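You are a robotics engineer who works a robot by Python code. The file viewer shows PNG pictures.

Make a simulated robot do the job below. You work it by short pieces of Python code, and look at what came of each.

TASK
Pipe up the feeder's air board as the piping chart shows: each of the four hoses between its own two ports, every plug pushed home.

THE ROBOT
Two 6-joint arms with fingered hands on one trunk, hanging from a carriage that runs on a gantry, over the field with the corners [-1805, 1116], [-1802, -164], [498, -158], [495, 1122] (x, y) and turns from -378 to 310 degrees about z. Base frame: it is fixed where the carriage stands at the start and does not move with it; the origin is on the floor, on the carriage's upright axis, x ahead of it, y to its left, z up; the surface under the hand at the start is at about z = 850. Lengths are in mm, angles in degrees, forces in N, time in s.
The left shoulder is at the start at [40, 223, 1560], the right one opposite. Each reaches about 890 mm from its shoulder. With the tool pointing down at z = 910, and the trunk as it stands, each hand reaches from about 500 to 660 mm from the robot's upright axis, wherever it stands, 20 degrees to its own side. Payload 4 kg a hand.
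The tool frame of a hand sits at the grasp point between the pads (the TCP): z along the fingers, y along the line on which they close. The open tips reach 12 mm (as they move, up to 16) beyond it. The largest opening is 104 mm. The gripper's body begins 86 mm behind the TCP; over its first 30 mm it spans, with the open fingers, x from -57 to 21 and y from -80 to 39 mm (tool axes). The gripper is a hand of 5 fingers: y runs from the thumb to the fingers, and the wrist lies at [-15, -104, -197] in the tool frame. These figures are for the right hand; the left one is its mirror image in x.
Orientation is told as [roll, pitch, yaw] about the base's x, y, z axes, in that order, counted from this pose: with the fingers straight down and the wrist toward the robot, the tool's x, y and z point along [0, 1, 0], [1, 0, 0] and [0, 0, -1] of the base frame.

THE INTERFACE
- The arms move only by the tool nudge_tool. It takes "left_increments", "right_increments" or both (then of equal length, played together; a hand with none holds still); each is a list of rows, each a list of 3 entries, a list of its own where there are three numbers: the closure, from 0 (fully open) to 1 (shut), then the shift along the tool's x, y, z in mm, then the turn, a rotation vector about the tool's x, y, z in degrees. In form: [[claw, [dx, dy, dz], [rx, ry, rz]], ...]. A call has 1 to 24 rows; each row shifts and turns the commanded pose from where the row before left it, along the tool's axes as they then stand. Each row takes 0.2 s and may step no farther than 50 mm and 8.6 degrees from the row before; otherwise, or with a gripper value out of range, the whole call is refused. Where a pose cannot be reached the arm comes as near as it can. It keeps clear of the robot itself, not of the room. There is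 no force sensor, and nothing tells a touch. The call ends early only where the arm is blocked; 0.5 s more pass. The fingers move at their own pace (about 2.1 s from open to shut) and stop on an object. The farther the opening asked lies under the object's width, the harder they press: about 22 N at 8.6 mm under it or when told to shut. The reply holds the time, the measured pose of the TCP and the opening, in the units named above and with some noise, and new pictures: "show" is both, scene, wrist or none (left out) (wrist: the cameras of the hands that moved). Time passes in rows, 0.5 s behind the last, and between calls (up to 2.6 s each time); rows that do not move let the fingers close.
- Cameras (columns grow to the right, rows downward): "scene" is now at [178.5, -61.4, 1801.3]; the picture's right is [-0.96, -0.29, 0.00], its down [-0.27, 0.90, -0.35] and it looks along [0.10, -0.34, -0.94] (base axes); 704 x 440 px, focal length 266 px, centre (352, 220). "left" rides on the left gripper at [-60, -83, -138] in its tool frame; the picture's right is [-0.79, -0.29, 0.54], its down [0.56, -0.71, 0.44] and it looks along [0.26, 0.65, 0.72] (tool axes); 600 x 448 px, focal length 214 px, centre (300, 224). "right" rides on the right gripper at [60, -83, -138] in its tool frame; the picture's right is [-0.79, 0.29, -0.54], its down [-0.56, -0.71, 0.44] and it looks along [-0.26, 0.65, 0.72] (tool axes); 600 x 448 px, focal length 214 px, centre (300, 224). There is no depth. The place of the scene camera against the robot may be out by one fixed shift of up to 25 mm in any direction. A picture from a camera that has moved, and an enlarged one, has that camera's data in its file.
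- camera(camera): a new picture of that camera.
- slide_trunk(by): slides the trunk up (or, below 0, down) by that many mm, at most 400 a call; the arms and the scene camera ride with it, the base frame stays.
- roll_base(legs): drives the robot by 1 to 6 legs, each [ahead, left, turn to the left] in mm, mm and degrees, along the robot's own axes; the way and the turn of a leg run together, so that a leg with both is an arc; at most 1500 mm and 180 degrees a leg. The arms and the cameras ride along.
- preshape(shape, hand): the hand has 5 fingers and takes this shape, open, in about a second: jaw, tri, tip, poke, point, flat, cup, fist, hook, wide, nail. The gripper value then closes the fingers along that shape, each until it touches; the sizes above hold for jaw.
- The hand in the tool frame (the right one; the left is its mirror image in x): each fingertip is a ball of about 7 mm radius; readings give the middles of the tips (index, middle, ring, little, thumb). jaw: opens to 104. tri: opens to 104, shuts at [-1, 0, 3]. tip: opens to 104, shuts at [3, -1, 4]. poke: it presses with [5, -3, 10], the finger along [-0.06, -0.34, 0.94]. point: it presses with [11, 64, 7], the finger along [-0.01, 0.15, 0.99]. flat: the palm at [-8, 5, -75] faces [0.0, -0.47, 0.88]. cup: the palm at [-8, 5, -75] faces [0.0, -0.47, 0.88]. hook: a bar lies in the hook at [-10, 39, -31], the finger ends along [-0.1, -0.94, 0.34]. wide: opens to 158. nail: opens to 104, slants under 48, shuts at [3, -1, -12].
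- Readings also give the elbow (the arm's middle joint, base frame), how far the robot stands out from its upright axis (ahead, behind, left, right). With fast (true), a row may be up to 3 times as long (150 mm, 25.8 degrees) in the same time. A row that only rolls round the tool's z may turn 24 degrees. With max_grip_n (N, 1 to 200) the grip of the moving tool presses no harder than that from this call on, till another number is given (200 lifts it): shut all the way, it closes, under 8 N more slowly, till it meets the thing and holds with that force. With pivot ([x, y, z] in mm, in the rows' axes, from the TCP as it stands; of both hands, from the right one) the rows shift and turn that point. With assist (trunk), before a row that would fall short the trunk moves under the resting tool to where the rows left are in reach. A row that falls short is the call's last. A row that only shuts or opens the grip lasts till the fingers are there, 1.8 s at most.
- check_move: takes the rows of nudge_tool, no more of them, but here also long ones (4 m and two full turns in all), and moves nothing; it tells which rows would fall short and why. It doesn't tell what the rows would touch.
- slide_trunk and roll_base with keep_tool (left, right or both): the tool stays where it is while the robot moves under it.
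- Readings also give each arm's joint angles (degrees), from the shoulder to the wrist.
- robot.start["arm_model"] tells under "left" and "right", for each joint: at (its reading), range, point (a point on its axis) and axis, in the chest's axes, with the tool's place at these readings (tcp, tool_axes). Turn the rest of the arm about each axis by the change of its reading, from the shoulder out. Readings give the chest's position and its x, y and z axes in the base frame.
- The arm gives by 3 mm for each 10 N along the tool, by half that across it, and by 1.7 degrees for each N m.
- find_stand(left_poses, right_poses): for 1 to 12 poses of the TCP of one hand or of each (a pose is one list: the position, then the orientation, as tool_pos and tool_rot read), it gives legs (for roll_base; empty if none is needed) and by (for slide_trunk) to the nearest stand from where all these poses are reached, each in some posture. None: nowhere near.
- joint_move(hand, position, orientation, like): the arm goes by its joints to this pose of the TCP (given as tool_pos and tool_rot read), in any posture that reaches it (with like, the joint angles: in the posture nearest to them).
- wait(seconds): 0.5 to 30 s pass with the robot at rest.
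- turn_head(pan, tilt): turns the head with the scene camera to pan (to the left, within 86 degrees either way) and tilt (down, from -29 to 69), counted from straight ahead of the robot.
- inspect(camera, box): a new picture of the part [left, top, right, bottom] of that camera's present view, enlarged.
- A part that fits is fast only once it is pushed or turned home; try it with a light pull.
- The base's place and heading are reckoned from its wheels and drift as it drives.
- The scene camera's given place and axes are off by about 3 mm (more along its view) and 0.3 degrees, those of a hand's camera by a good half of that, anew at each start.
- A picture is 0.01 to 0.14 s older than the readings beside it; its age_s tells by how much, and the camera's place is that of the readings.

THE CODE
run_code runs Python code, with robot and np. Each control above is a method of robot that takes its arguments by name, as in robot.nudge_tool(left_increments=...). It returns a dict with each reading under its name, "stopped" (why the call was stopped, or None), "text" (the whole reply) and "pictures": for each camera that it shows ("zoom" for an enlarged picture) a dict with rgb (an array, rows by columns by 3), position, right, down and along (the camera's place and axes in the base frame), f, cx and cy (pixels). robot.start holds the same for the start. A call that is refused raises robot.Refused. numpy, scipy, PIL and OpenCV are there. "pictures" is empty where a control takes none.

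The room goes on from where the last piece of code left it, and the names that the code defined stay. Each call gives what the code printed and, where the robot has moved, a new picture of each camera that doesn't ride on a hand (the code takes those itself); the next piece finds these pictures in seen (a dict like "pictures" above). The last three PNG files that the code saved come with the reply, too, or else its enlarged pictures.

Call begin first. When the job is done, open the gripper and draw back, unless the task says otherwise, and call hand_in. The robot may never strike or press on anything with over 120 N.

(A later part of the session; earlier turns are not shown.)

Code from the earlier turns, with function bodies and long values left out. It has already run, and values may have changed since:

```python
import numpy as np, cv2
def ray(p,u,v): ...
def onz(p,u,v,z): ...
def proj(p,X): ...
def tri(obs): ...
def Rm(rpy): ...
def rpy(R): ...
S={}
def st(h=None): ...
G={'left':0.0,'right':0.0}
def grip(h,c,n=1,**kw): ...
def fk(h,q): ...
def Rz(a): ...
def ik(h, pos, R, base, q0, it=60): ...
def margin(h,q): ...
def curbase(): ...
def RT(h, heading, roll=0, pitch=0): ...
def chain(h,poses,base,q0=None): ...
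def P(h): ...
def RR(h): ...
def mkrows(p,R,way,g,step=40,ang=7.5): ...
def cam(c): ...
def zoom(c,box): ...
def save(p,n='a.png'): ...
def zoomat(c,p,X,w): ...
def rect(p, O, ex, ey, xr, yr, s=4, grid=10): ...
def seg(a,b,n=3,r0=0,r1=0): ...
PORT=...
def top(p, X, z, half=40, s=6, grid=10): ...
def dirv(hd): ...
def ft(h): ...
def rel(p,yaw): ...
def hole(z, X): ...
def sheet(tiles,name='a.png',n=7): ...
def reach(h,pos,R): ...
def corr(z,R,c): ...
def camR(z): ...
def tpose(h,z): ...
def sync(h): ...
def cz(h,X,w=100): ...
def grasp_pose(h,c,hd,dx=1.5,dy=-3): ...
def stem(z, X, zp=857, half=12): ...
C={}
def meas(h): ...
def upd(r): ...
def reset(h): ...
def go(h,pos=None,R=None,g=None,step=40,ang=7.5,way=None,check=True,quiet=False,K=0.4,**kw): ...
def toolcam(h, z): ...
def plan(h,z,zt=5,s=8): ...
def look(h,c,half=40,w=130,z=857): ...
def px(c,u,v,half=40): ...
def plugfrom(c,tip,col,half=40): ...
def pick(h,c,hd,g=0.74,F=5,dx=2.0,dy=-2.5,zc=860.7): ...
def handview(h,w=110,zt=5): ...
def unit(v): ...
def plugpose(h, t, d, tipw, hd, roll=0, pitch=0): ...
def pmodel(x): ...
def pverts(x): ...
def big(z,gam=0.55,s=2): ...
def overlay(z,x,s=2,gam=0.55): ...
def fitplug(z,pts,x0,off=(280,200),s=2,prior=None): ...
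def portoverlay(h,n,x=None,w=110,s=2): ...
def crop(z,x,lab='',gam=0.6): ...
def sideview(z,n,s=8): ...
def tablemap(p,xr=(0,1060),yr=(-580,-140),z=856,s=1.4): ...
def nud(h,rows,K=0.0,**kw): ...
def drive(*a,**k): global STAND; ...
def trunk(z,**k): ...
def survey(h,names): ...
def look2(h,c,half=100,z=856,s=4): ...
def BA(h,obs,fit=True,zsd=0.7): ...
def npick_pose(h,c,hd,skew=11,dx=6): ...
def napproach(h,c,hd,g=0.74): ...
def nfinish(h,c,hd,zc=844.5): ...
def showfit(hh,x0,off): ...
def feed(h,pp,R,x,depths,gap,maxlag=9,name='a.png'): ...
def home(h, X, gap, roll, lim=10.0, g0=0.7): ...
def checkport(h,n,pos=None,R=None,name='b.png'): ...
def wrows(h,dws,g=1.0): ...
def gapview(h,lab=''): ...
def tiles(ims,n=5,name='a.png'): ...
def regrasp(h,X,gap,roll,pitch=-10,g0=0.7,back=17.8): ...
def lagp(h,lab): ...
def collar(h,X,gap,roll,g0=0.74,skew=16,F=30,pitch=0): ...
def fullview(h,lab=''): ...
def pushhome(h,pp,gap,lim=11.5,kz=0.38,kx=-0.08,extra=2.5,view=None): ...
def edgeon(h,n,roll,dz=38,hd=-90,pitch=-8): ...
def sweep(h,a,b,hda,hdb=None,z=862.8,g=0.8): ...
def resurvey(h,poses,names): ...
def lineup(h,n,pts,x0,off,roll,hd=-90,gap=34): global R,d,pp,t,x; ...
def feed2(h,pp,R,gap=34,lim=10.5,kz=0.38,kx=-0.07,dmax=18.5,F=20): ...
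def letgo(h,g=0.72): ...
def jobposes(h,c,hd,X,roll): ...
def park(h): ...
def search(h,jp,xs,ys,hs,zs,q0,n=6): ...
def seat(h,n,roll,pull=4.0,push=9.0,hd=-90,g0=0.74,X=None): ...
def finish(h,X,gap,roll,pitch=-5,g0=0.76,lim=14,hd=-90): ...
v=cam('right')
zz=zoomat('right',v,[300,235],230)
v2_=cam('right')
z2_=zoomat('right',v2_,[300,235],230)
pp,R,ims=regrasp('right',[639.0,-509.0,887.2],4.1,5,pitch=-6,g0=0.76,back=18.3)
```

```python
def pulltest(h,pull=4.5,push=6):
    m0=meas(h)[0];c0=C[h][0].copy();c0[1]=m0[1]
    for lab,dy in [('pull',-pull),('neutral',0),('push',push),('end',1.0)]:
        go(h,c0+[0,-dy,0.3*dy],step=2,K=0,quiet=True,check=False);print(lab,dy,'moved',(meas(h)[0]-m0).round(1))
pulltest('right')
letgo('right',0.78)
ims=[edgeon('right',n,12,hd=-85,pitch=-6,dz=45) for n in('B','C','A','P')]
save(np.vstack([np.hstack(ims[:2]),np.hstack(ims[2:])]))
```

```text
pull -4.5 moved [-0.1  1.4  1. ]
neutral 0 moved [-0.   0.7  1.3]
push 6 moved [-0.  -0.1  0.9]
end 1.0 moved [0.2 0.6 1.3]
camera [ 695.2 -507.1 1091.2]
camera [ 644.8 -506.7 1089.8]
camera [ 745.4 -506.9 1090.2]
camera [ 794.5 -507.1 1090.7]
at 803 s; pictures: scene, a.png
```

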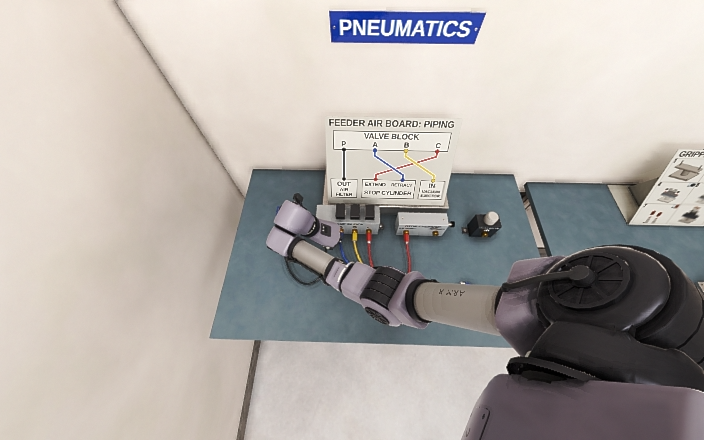

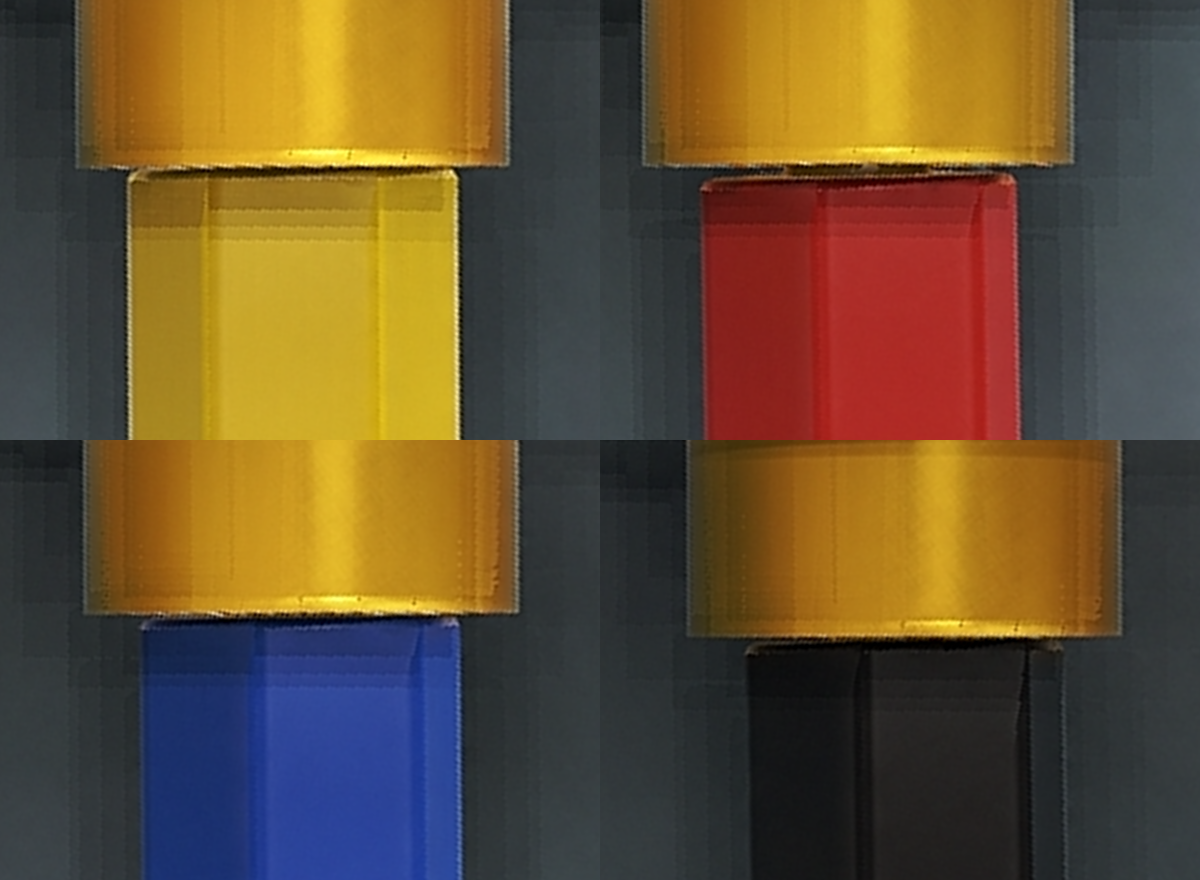

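```python
go('right',[600,-445,945],RT('right',-90,10,-6),quiet=True)
pp,R,ims=regrasp('right',[589.8,-508.8,887.2],0.5,10,pitch=-6,g0=0.76,back=18.8)
c0=C['right'][0].copy();m0=meas('right')[0]
for dy in (4,8,0.5):
    go('right',c0+[0,-dy,0.3*dy],step=2,K=0,quiet=True,check=False);print(dy,(meas('right')[0]-m0).round(1));ims.append(gapview('right',str(dy)))
pulltest('right',push=7)
letgo('right',0.78)
tiles(ims,5,'b.png')
ims=[edgeon('right',n,12,hd=-85,pitch=-6,dz=45) for n in('C','B')];save(np.hstack(ims))
```

```text
reach [ 11.   9.   0.  67. -11. -97. 147.] 0.0
right at [ 588.4 -488.9  888.8] [   5.9   10.2 -179.8] err [ 0.1  0.4 -0.1] [ 0.1 -0.2  0.2] open 25.6 J [8.9, 7.5, 0.0, 69.8, -12.0, -98.0, 147.0]
9.6 [[6.6, 10.9, 3.1], [-10.0, 11.2, 3.6], [-0.6, -12.3, 2.0]] [ 0.3  0.2 -0.1]
4 [-0.8 -1.7  0.5]
8 [-0.7 -1.7 -0.6]
0.5 [ 0.  -0.7 -0.5]
pull -4.5 moved [0.3 1.5 0.8]
neutral 0 moved [0.2 1.  0.7]
push 7 moved [ 0.4 -0.7  0.1]
end 1.0 moved [ 0.9 -0.9  0.7]
camera [ 644.7 -506.8 1089.6]
camera [ 695.8 -508.8 1091. ]
at 822 s; pictures: scene, b.png, a.png
```

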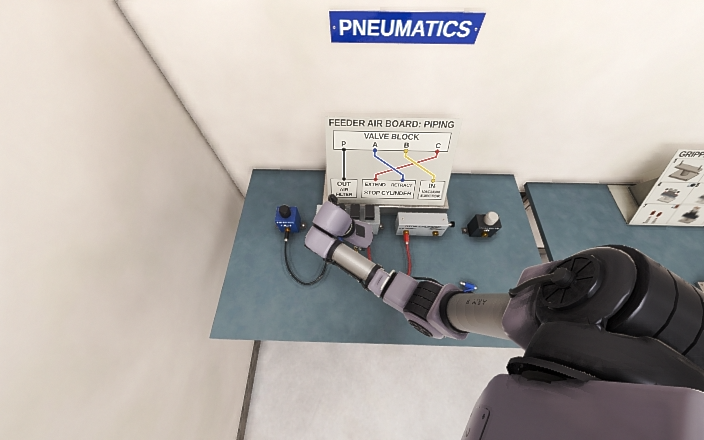

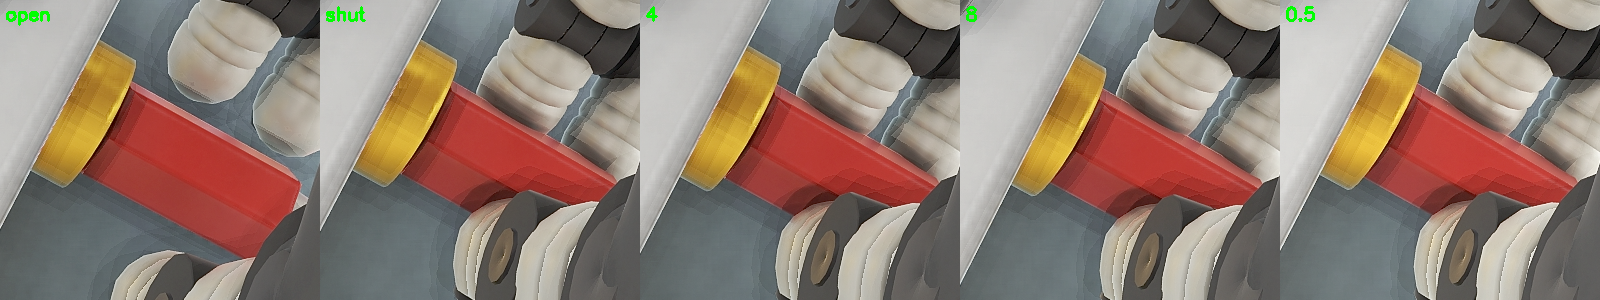

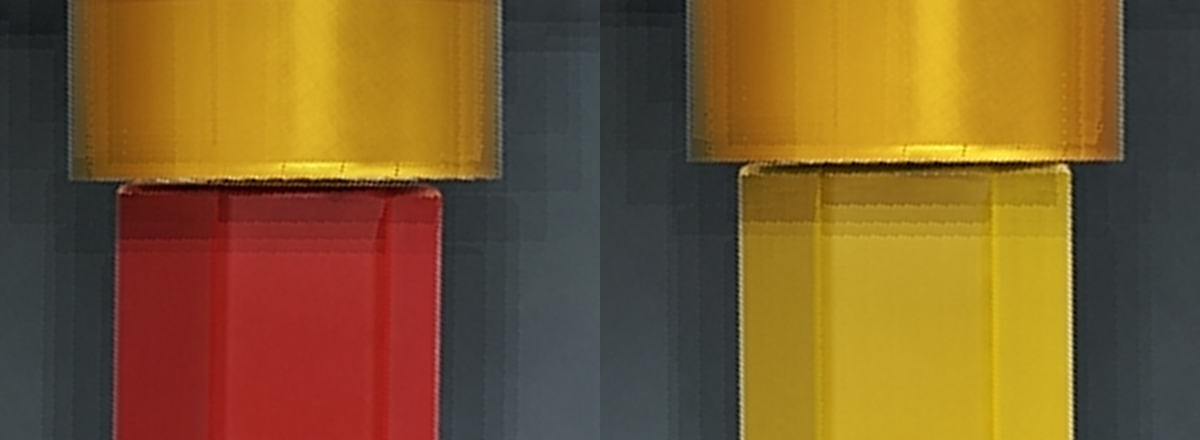

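```python
go('right',way=[([630,-420,980],RT('right',-55,10)),([610,-400,1040],RT('right',-10,0))],quiet=True)
park('right')
drive(440,320,-33);drive(440,320,-90);drive(330,320,-90)
upd(robot.turn_head(pan=5,tilt=58))
ps=cam('scene');zs=zoomat('scene',ps,[450,-380,860],380);save(tablemap(zs,xr=(-100,980)),'b.png')
```

```text
left [882.4, 340.6, 1092.2] [0.0, 0.0, -32.9] open 29.8 J [-15.6, -4.1, 0.0, 136.1, -2.6, -83.4, -2.8] elb [526.9, 496.6, 1161.6]
right [672.4, -145.7, 1118.3] [0.3, 0.1, -13.5] open 24.8 J [2.0, 7.8, 0.0, 125.7, 18.1, -91.3, -10.9] elb [359.4, 46.2, 1157.2]
base [434.9, 316.3, -33.0] chest [436.3, 318.8, 1499.8] t 829.6
left [702.0, -40.1, 1092.0] [0.0, 0.0, -90.2] open 29.8 J [-15.5, -4.2, 0.0, 136.1, -2.7, -83.5, -2.9] elb [641.6, 343.5, 1161.9]
right [180.3, -125.6, 1117.3] [0.2, 0.2, -70.8] open 24.8 J [1.9, 7.9, 0.0, 125.7, 18.2, -91.2, -10.8] elb [173.7, 242.7, 1159.5]
base [441.6, 322.4, -90.3] chest [444.2, 321.6, 1499.6] t 832.7
left [591.4, -42.4, 1091.8] [-0.1, 0.0, -90.2] open 29.8 J [-15.6, -4.1, 0.0, 136.1, -2.6, -83.4, -2.8] elb [530.6, 341.3, 1163.4]
right [71.1, -129.5, 1119.5] [0.1, 0.2, -70.8] open 24.8 J [1.9, 7.8, 0.0, 125.7, 18.1, -91.3, -10.9] elb [63.3, 239.0, 1163.1]
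base [332.8, 316.4, -90.2] chest [332.8, 317.8, 1500.0] t 834.1
at 836 s; pictures: scene, b.png
```

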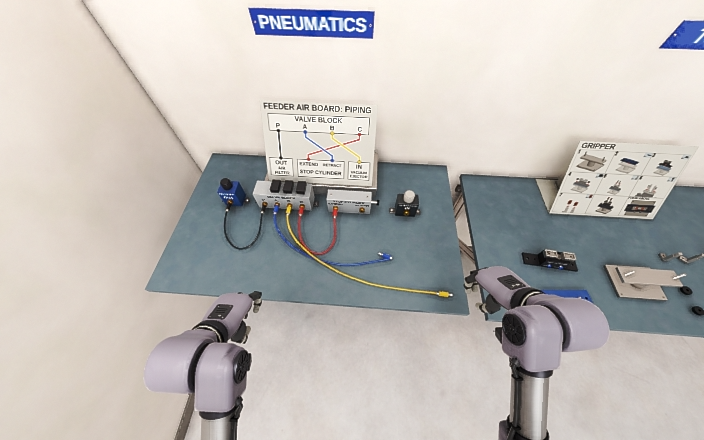

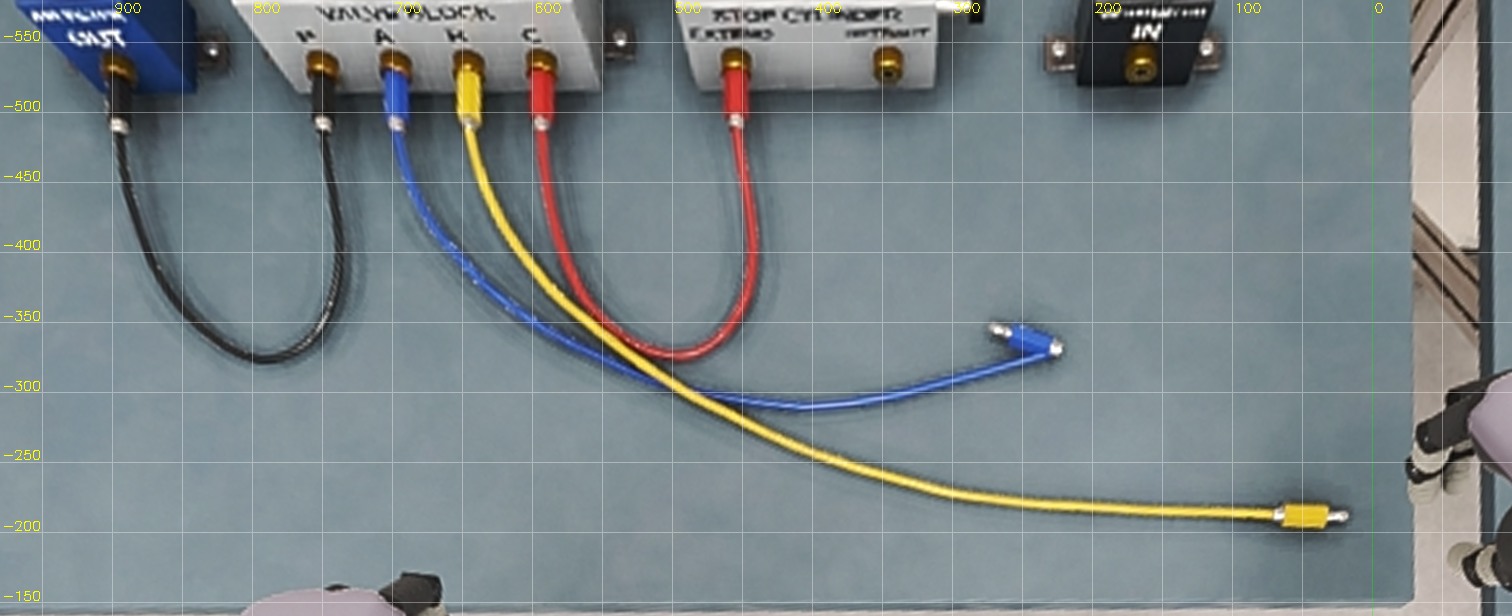

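```python
zs=zoomat('scene',cam('scene'),[250,-380,860],380)
save(tablemap(zs),'a.png')
print(PORT)
```

```text
{'OUT': [np.float64(879.3742010760213), np.float64(-508.56698620244487), np.float64(887.3381768408876)], 'P': [739.5, -509, 887.2], 'A': [689.6, -509, 887.2], 'B': [639.4, -509.1, 887.2], 'C': [589.3, -509.2, 887.2], 'EXT': [457.8, -509.2, 887.4], 'RET': [353.3, -509.6, 887.4], 'IN': [170, -511, 887]}
at 836 s; pictures: a.png
```

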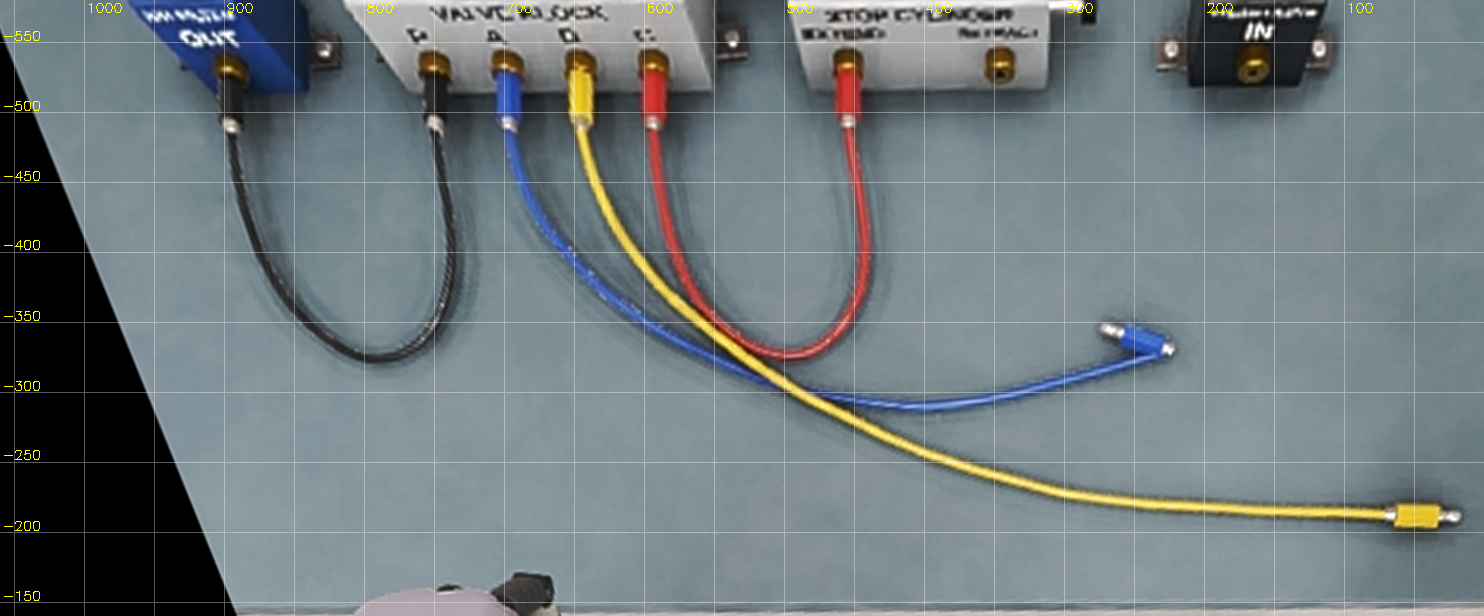

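```python
jp=jobposes('left',np.array([228,-355]),-110,PORT['RET'],-12)
search('left',jp,[-100,-60,-20,20,60,120],[100,130,170],[-130,-122,-110,-100],[1455],[10,12,0,76,-14,-59,45],n=8)
```

```text
(17, (-60, 100, -122, 1455), array([-19.,  17.,   0.,  91., -17., -89., 119.]), array([-10.,  43.,   0.,  74.,  30., -91., 129.]), np.float64(50.0))
   (16, (-60, 130, -122, 1455), array([-15.,  18.,   0.,  87., -15., -88., 118.]), array([ -1.,  41.,   0.,  65.,  26., -90., 123.]), np.float64(31.0))
   (15, (-100, 100, -122, 1455), array([-23.,  23.,   0.,  91., -11., -86., 121.]), array([-11.,  47.,   0.,  70.,  34., -86., 126.]), np.float64(43.0))
   (14, (-20, 130, -130, 1455), array([-21.,  20.,   0.,  91., -11., -92., 126.]), array([-17.,  49.,   0.,  76.,  40., -88., 137.]), np.float64(52.0))
   (14, (-20, 130, -122, 1455), array([-11.,  13.,   0.,  86., -21., -90., 117.]), array([  0.,  38.,   0.,  69.,  23., -94., 126.]), np.float64(40.0))
   (14, (20, 170, -130, 1455), array([-11.,  17.,   0.,  84., -14., -93., 123.]), array([ -3.,  42.,   0.,  66.,  30., -93., 131.]), np.float64(31.0))
   (13, (-20, 100, -122, 1455), array([-16.,  11.,   0.,  90., -22., -90., 118.]), array([ -7.,  39.,   0.,  77.,  26., -95., 131.]), np.float64(55.0))
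   (13, (-20, 100, -110, 1455), array([ -5.,   1.,   0.,  81., -35., -85., 107.]), array([ 13.,  24.,   0.,  64.,   3., -97., 116.]), np.float64(35.0))
at 836 s; pictures: none, as the robot has not moved
```

```python
drive(-20,320,-124)
print(S['text'] if 'text' in S else '')
```

```text
left [-7.1, -120.9, 1092.1] [0.1, 0.0, -124.4] open 29.8 J [-15.6, -4.1, 0.0, 136.1, -2.6, -83.5, -2.9] elb [156.8, 229.7, 1162.5]
right [-487.3, 99.1, 1118.4] [0.2, 0.2, -104.9] open 24.8 J [1.9, 7.8, 0.0, 125.7, 18.2, -91.2, -10.8] elb [-289.0, 405.3, 1159.4]
base [-21.1, 325.4, -124.3] chest [-18.3, 322.2, 1500.3] t 839.8
at 840 s; pictures: scene
```

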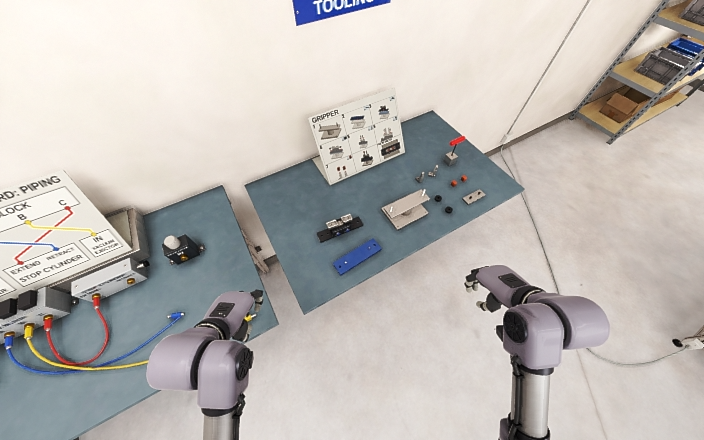

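```python
drive(-20,130,-124)
trunk(1455)
upd(robot.turn_head(pan=55,tilt=60))
c=np.array([253.,-338.])
go('left',[245,-335,950],RT('left',-110),step=30)
save(look2('left',c),'a.png')
```

```text
left [-8.3, -317.9, 1092.6] [0.1, 0.0, -124.4] open 29.8 J [-15.6, -4.1, 0.0, 136.1, -2.6, -83.4, -2.8] elb [159.1, 34.3, 1158.4]
right [-489.1, -96.5, 1118.2] [0.2, 0.2, -105.0] open 24.8 J [2.0, 7.8, 0.0, 125.7, 18.1, -91.3, -10.9] elb [-291.0, 212.5, 1160.6]
base [-18.0, 124.2, -124.7] chest [-19.1, 126.7, 1499.4] t 841.6
chest [-18.3, 126.2, 1458.0]
left at [ 244.6 -335.5  949.5] [  0.    0.1 -19.6] err [-0.4 -0.5 -0.5] [0.1 0.1 0.4] open 29.8 J [-26.1, 24.1, 0.0, 113.7, -12.3, -100.8, 112.2]
at 848 s; pictures: scene, a.png
```

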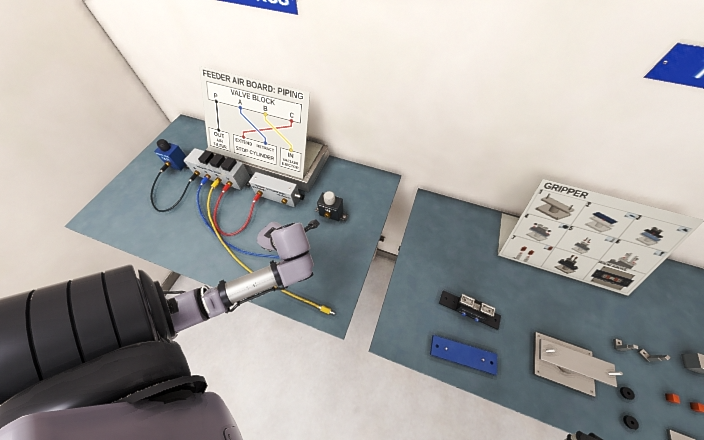

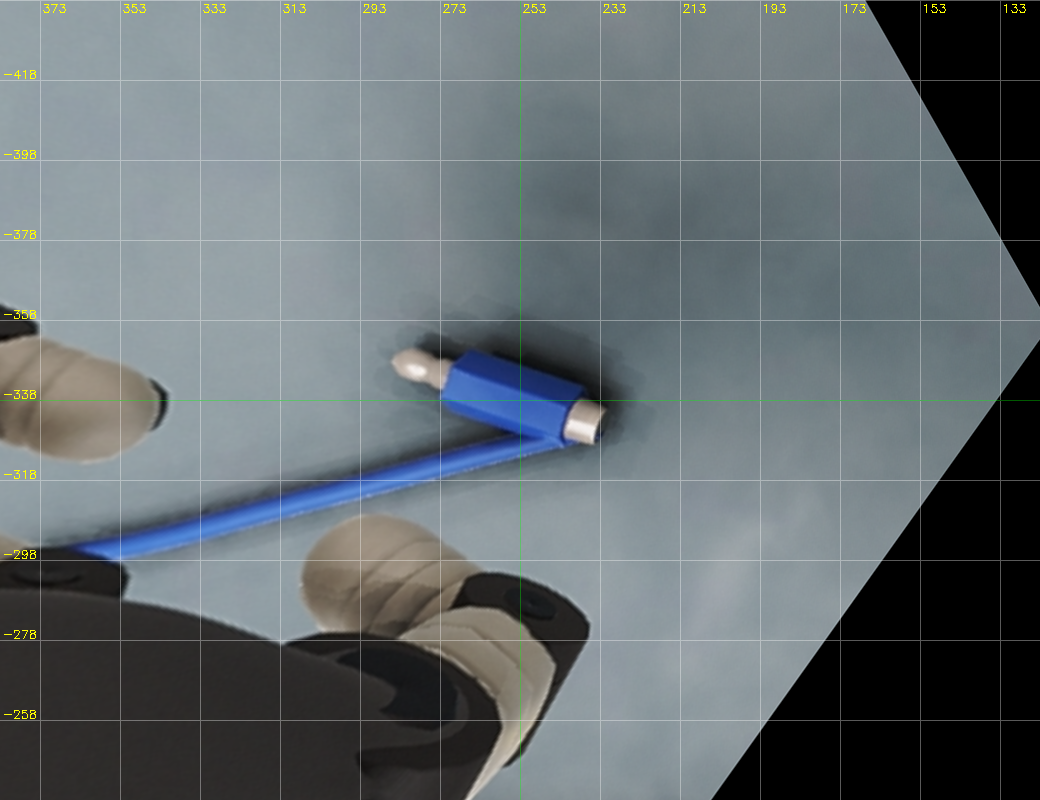

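```python
upd(robot.preshape(shape='poke',hand='left'))
print(S['left_fingertips'],S['left_opening'],G['left'])
grip('left',G['left'],n=3)
print(S['left_fingertips'],S['left_opening'],meas('left')[0])
```

```text
[[-5.9, 1.4, 3.9], [10.0, -3.1, -41.9], [26.1, -7.4, -52.0], [42.3, -10.2, -54.1], [-12.2, 0.0, -36.3]] 0.0 0.72
[[-5.0, -1.2, 3.3], [9.8, -4.4, -47.7], [26.7, -7.2, -54.5], [41.2, -10.6, -61.7], [-6.6, -3.5, -41.3]] 0.0 [ 244.241 -335.666  949.576]
at 855 s; pictures: scene
```

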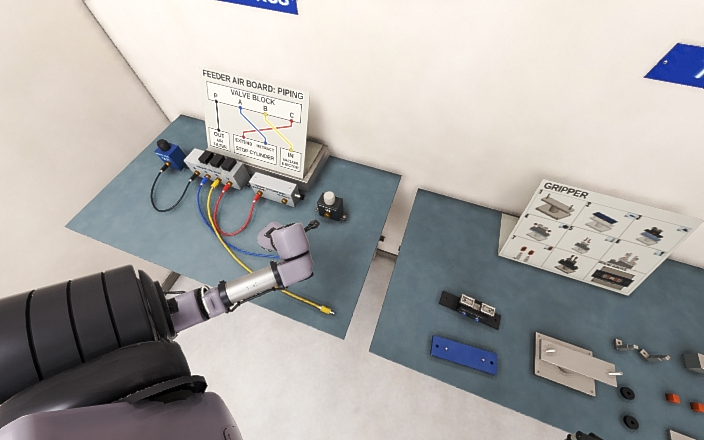

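```python
Rp=RT('left',-110)
fo=np.array(S['left_fingertips'][0])
def fpos(x,y,z): return np.array([x,y,z])-Rp@fo
go('left',fpos(282,-331,876),Rp,step=20)
save(look2('left',c),'a.png')
```

```text
left at [ 283.7 -327.1  878.7] [  0.1   0.1 -20. ] err [-1.1 -0.3 -0.6] [0.1 0.1 0. ] open 0.0 J [-28.9, 24.0, 0.0, 101.0, -12.5, -86.1, 116.2]
at 856 s; pictures: scene, a.png
```

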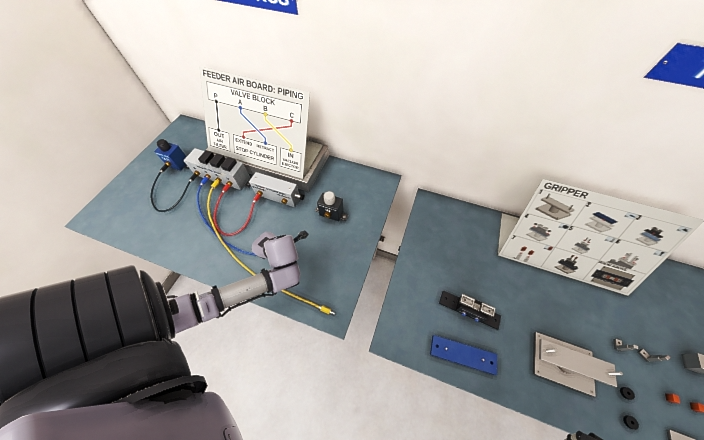

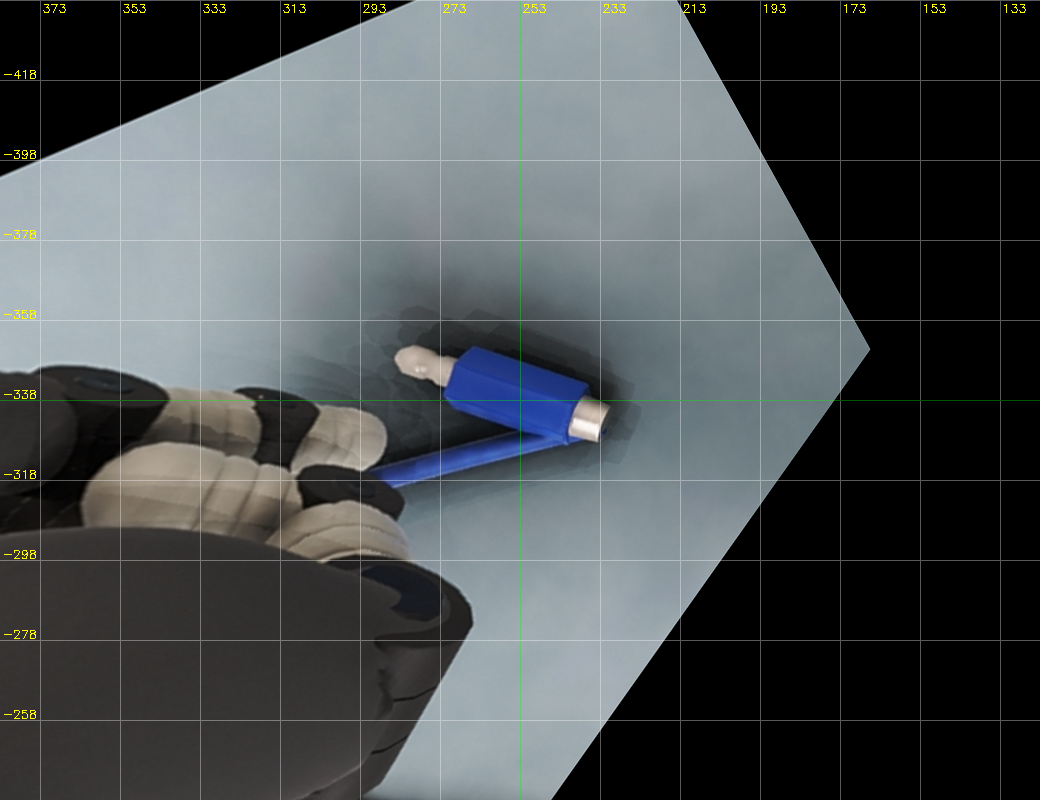

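```python
go('left',fpos(280,-332,859.3),Rp,step=6,K=0)
i0=look2('left',c)
ctr=np.array([234,-332.])
def arc(a0,a1,r=46,ctr=ctr,z=859.3,n=None):
    n=n or int(abs(a1-a0)/8)+1
    return [(fpos(*(ctr+r*np.array([np.cos(np.radians(a)),np.sin(np.radians(a))])),z),Rp) for a in np.linspace(a0,a1,n+1)[1:]]
go('left',way=arc(0,-45),step=8,K=0)
i1=look2('left',c)
save(np.hstack([big(i0,0.7,1),big(i1,0.7,1)]),'a.png')
```

```text
left at [ 282.1 -328.8  862.4] [  0.1   0.1 -19.9] err [-0.8 -1.1 -0.2] [0.1 0.  0.1] open 0.0 J [-27.3, 22.4, 0.0, 97.2, -14.0, -83.6, 116.0]
left at [ 269.  -360.2  862.9] [  0.1  -0.  -19.8] err [-0.3  0.1  0.3] [ 0.1 -0.1  0.2] open 0.0 J [-21.3, 22.1, 0.0, 93.0, -13.8, -84.4, 113.4]
Traceback (most recent call last):
  File "code144", line 9, in <module>
    save(np.hstack([big(i0,0.7,1),big(i1,0.7,1)]),'a.png')
                    ~~~^^^^^^^^^^
  File "code50", line 11, in big
    im=(255*(z['rgb']/255.)**gam).astype(np.uint8);return cv2.resize(im,None,fx=s,fy=s,interpolation=cv2.INTER_CUBIC)
             ~^^^^^^^
IndexError: only integers, slices (`:`), ellipsis (`...`), numpy.newaxis (`None`) and integer or boolean arrays are valid indices
at 859 s; pictures: scene, 2241_zoom.png, 2245_zoom.png
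```

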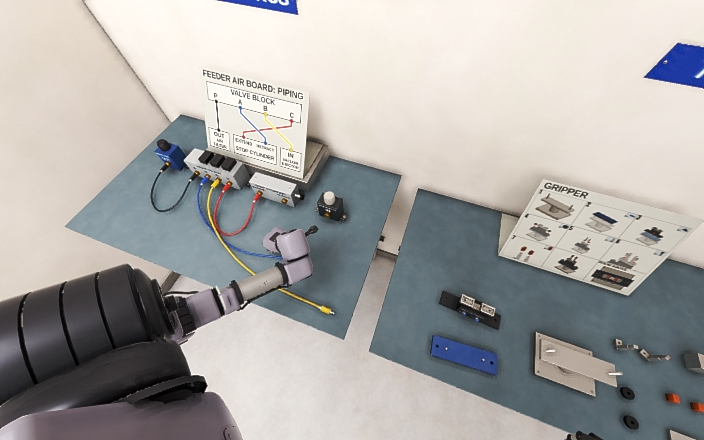

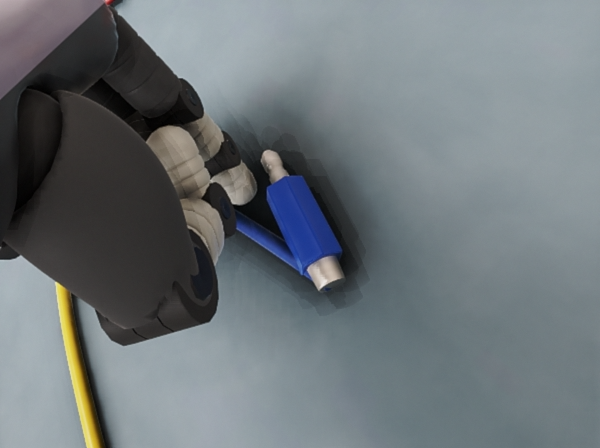

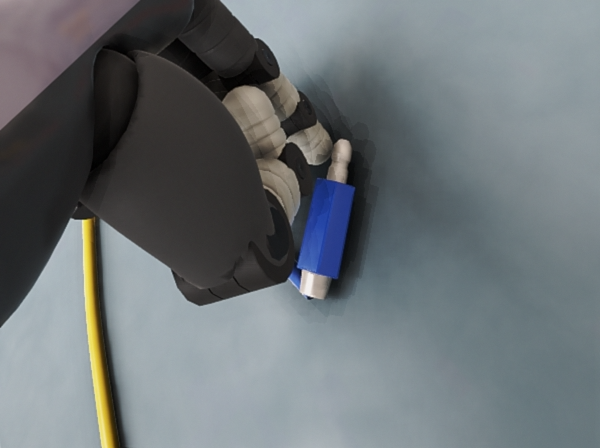

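```python
go('left',way=arc(-45,-80),step=8,K=0)
i2=look2('left',c)
save(np.hstack([cv2.resize(k,None,fx=0.7,fy=0.7) for k in (i1,i2)]),'a.png')
```

```text
left at [ 245.6 -371.2  862.1] [  0.2   0.  -19.8] err [ 0.8  1.8 -0.5] [ 0.2 -0.1  0.2] open 0.0 J [-17.0, 19.1, 0.0, 90.9, -16.5, -85.8, 111.3]
at 861 s; pictures: scene, a.png
```

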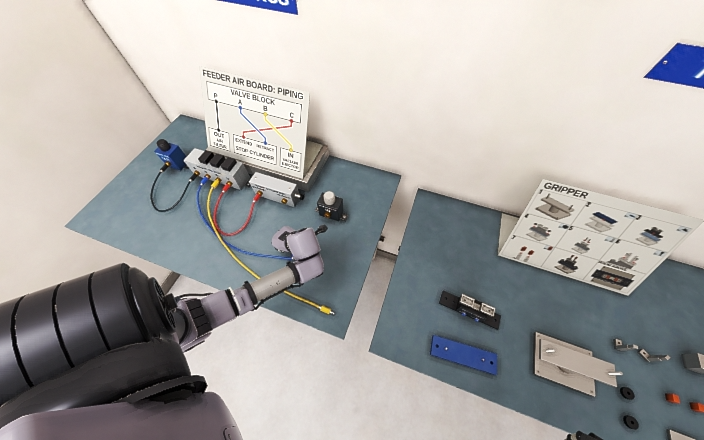

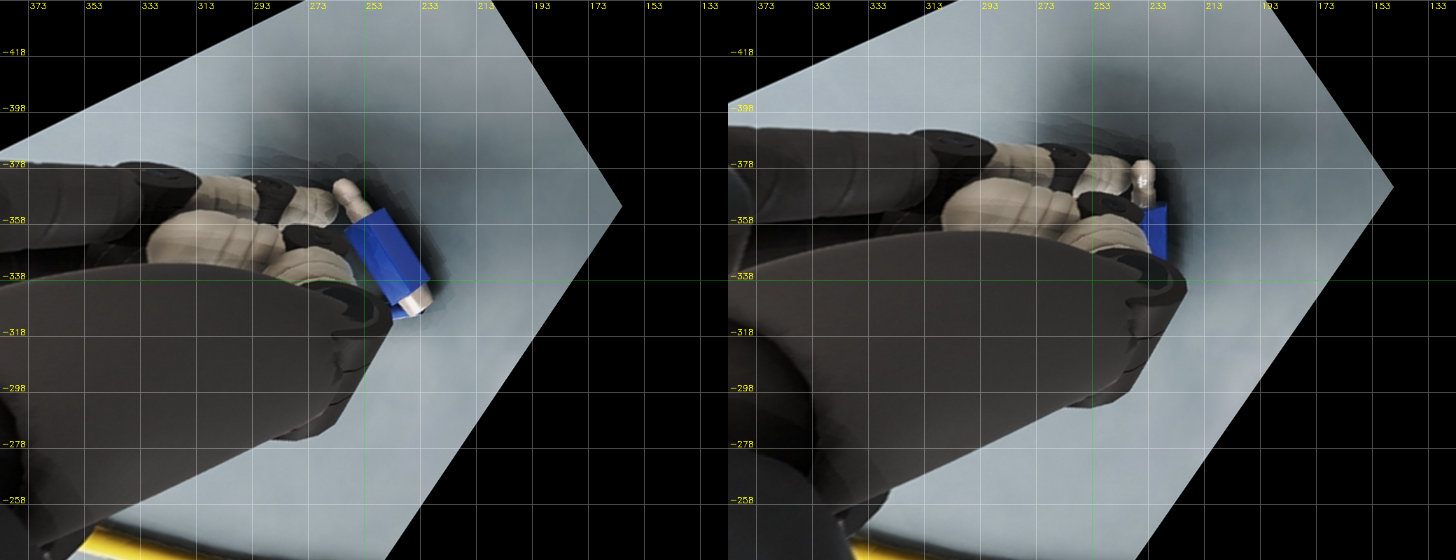

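```python
go('left',way=arc(-78,-112,r=45,ctr=np.array([233,-326.])),step=8,K=0)
p=C['left'][0]
go('left',p+[4,-1,1],Rp,step=5,K=0,quiet=True)
go('left',p+[4,-1,30],Rp,step=10,quiet=True)
c=np.array([215.,-345.])
go('left',[235,-330,935],RT('left',-125),step=30)
save(look2('left',c),'a.png')
```

```text
left at [ 219.4 -363.9  863. ] [  0.1  -0.  -19.9] err [ 0.4 -0.5  0.4] [ 0.1 -0.1  0.1] open 0.0 J [-15.8, 14.9, 0.0, 91.4, -20.7, -87.3, 110.4]
left at [ 235.7 -329.1  934.6] [ -0.3   0.  -35.1] err [ 0.7  0.9 -0.4] [-0.2  0.2 -0.1] open 0.0 J [-31.1, 22.0, 0.0, 114.1, -17.6, -87.9, 101.8]
at 865 s; pictures: scene, a.png
```

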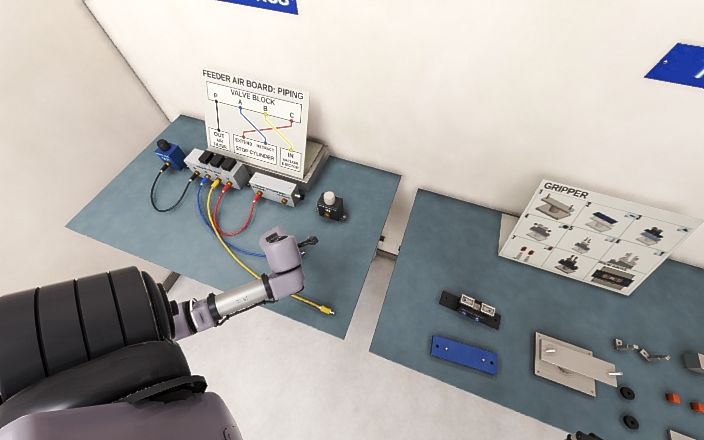

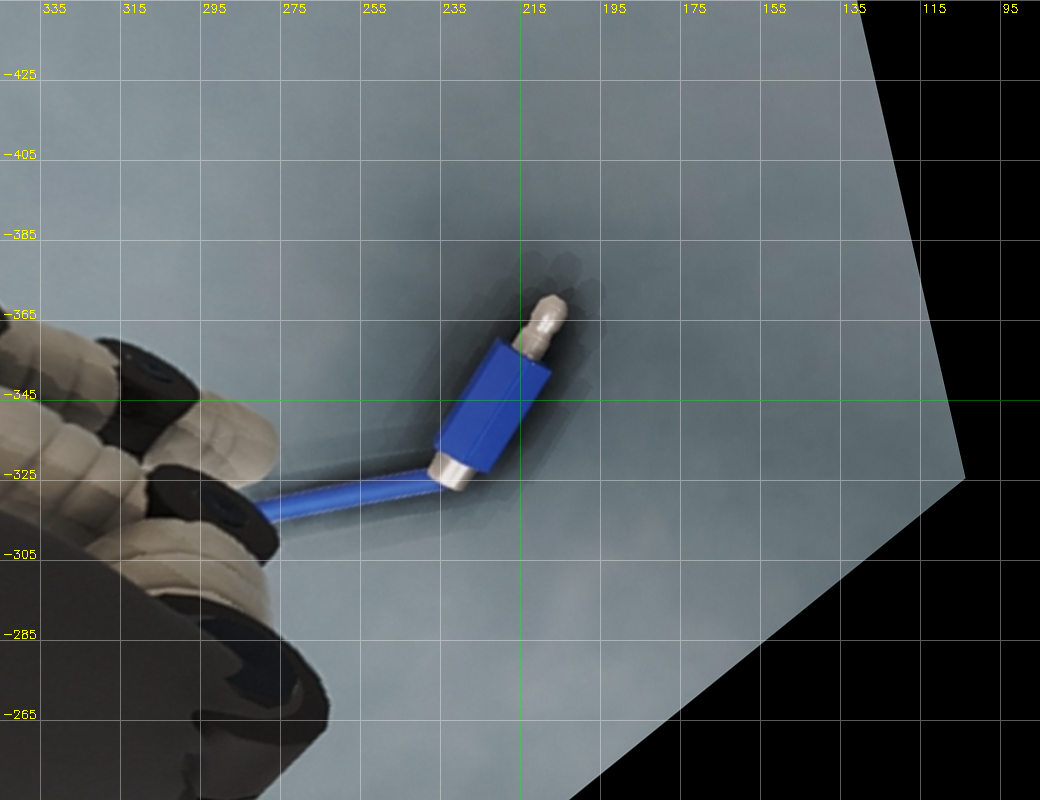

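```python
c=np.array([222.,-344.]);hd=-121
save(napproach('left',c,hd),'a.png');print(S['left_fingertips'])
```

```text
left at [ 225.6 -339.2  874.5] [  0.    0.1 -20. ] err [ 0.2 -0.3 -0.5] [ 0.   0.1 -0. ] open 27.6 J [-20.6, 15.1, 0.0, 97.6, -20.7, -89.0, 110.9]
[[-7.7, 20.0, -12.2], [9.8, -4.4, -47.7], [26.7, -7.2, -54.5], [41.2, -10.6, -61.7], [-1.3, -21.3, -12.6]]
at 870 s; pictures: scene, a.png
```

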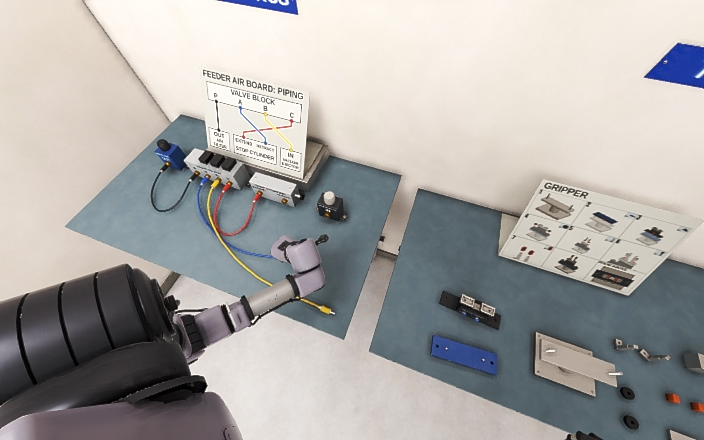

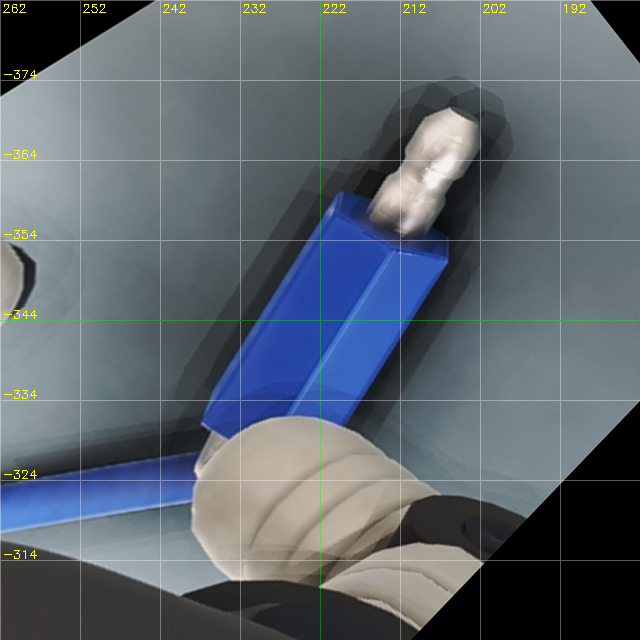

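```python
c,hd=plugfrom(c,(463,114),(232,485));print(c,hd)
nfinish('left',c,hd)
```

```text
length 54.6
[ 220.775 -343.01 ] -121.90810693565318
left at [ 224.7 -338.7  845.1] [  0.1   0.1 -21.1] err [ 0.3 -0.7  0.6] [ 0.1  0.1 -0.2] open 27.6 J [-19.2, 13.4, 0.0, 91.0, -22.7, -83.4, 111.6]
11.7 [[-7.5, 9.6, -12.8], [10.1, -4.0, -54.4], [-0.5, -14.8, -13.2]]
11.0 [[-7.5, 9.6, -12.8], [10.6, -3.2, -56.9], [-0.6, -16.4, -12.6]]
9.2 [[-6.7, 9.0, -12.9], [9.6, -2.9, -57.8], [0.9, -15.3, -12.3]]
7.9 [[-7.0, 8.9, -12.2], [9.6, -2.9, -57.8], [0.2, -13.5, -12.5]]
at 876 s; pictures: scene, a.png
```

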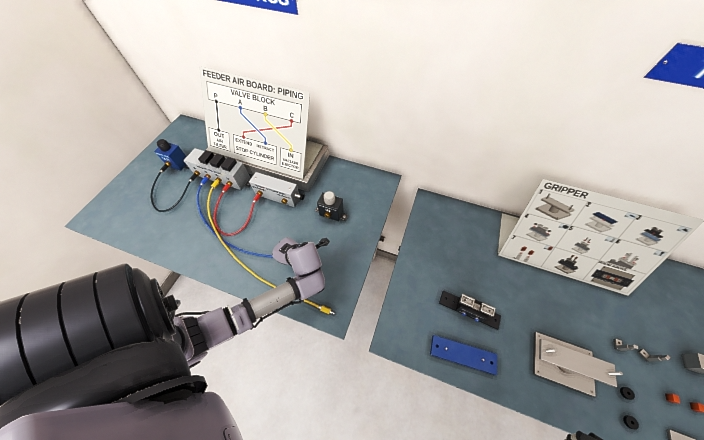

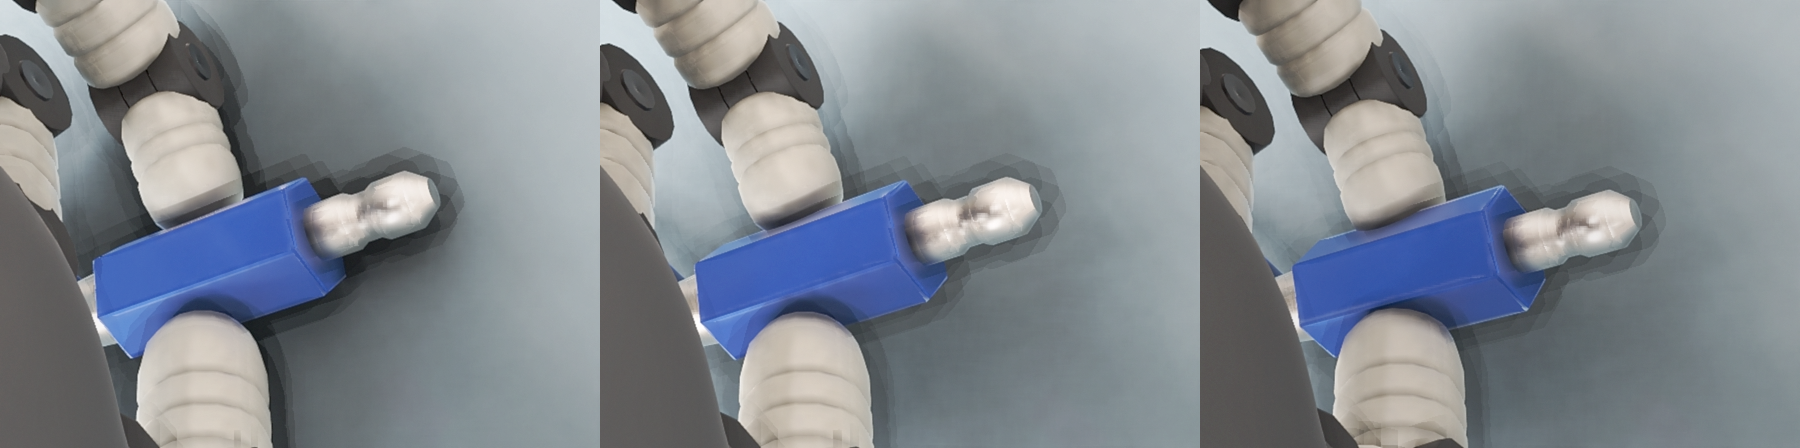

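```python
t,d=np.array([-35.5,-10.5,-15]),unit([-1,-0.28,-0.06])
way=[plugpose('left',t,d,[215,-380,886],-120,-3),plugpose('left',t,d,[275,-420,890],-105,-7),plugpose('left',t,d,[335,-455,889],-93,-11),plugpose('left',t,d,np.array(PORT['RET'])+[0,36,0],-90,-12)]
go('left',way=way,step=15,ang=4)
print(S['left_opening'],ft('left'))
hh=handview('left',zt=-12); x0=np.array([-20,-7.5,-14.5,196,5,77]); save(showfit(hh,x0,(140,200)),'a.png')
```

```text
left at [ 351.7 -435.4  874.9] [ 6.5 10.9 16. ] err [0.7 0.4 0.2] [-0.  -0.2  0.1] open 8.0 J [-6.4, 40.9, 0.0, 72.4, 26.9, -91.4, 128.2]
8.0 [[-7.0, 8.9, -12.2], [9.6, -2.9, -57.8], [0.2, -13.5, -12.5]]
at 880 s; pictures: scene, a.png
```

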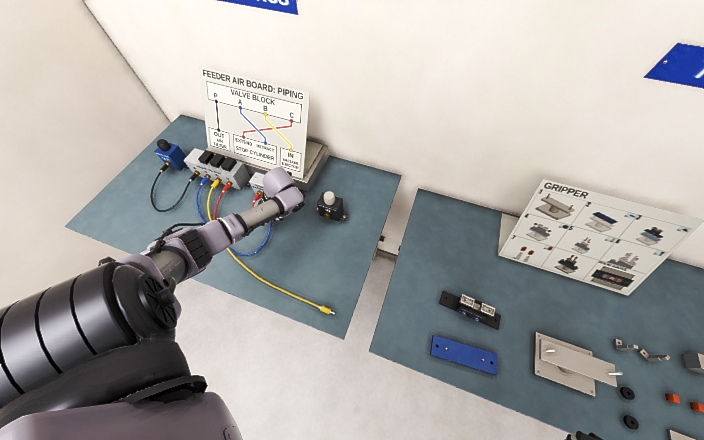

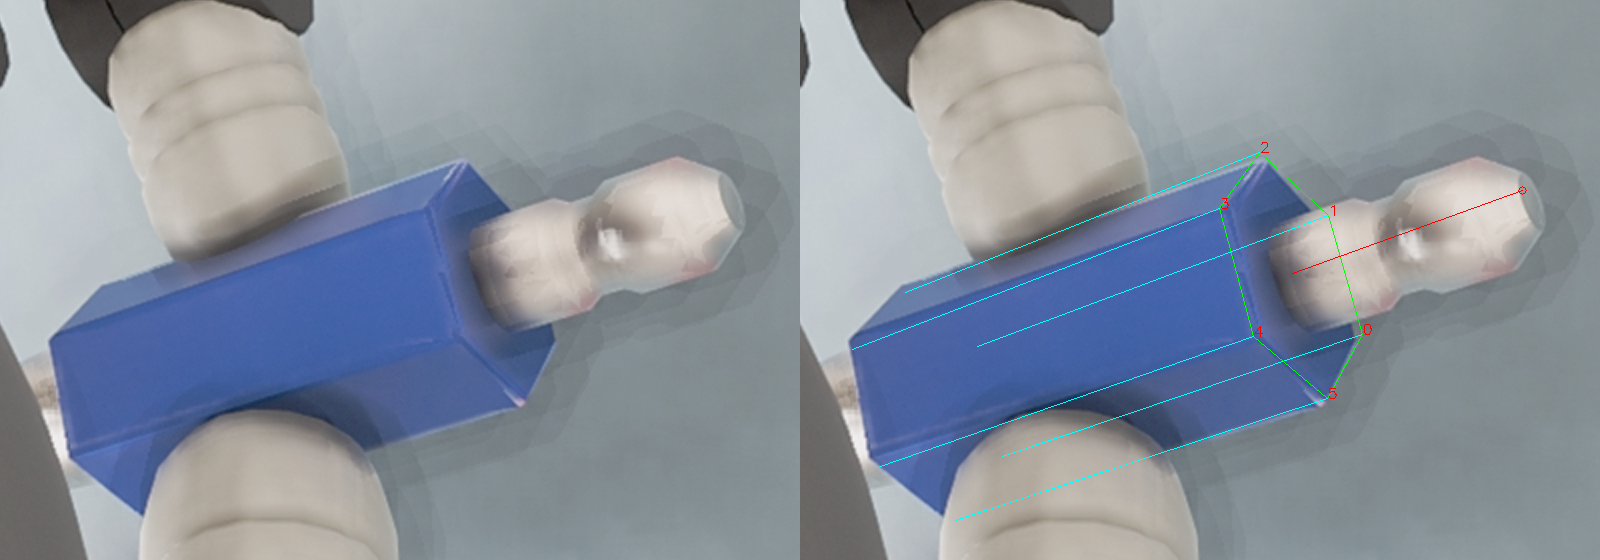

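```python
pts=dict(F2=(466,159),F3=(429,208),F4=(456,336),F5=(523,406),F0=(556,340),T=(732,203),B2=(103,285),B3=(49,340),B4=(70,455))
lineup('left','RET',pts,x0,(140,200),-12)
```

```text
fit [-19.56  -7.07 -13.07 196.69   2.2   75.35] sd [0.21 0.36 0.59 0.28 0.48 0.61] rms 0.82 tip [-35.16 -11.75 -13.7 ] dir [-0.957 -0.287 -0.038]
end of push [ 12.  37.   0.  50.  19. -87. 119.] 0.0
left at [ 352.6 -437.9  874.6] [ 5.6 11.4 17. ] err [ 0.8  0.1 -0.6] [-0.1  0.2  0.1] open 8.0 J [-6.5, 41.1, 0.0, 72.4, 27.3, -90.8, 129.7]
camera [ 322.721 -523.019 1017.955]
at 881 s; pictures: scene, a.png
```

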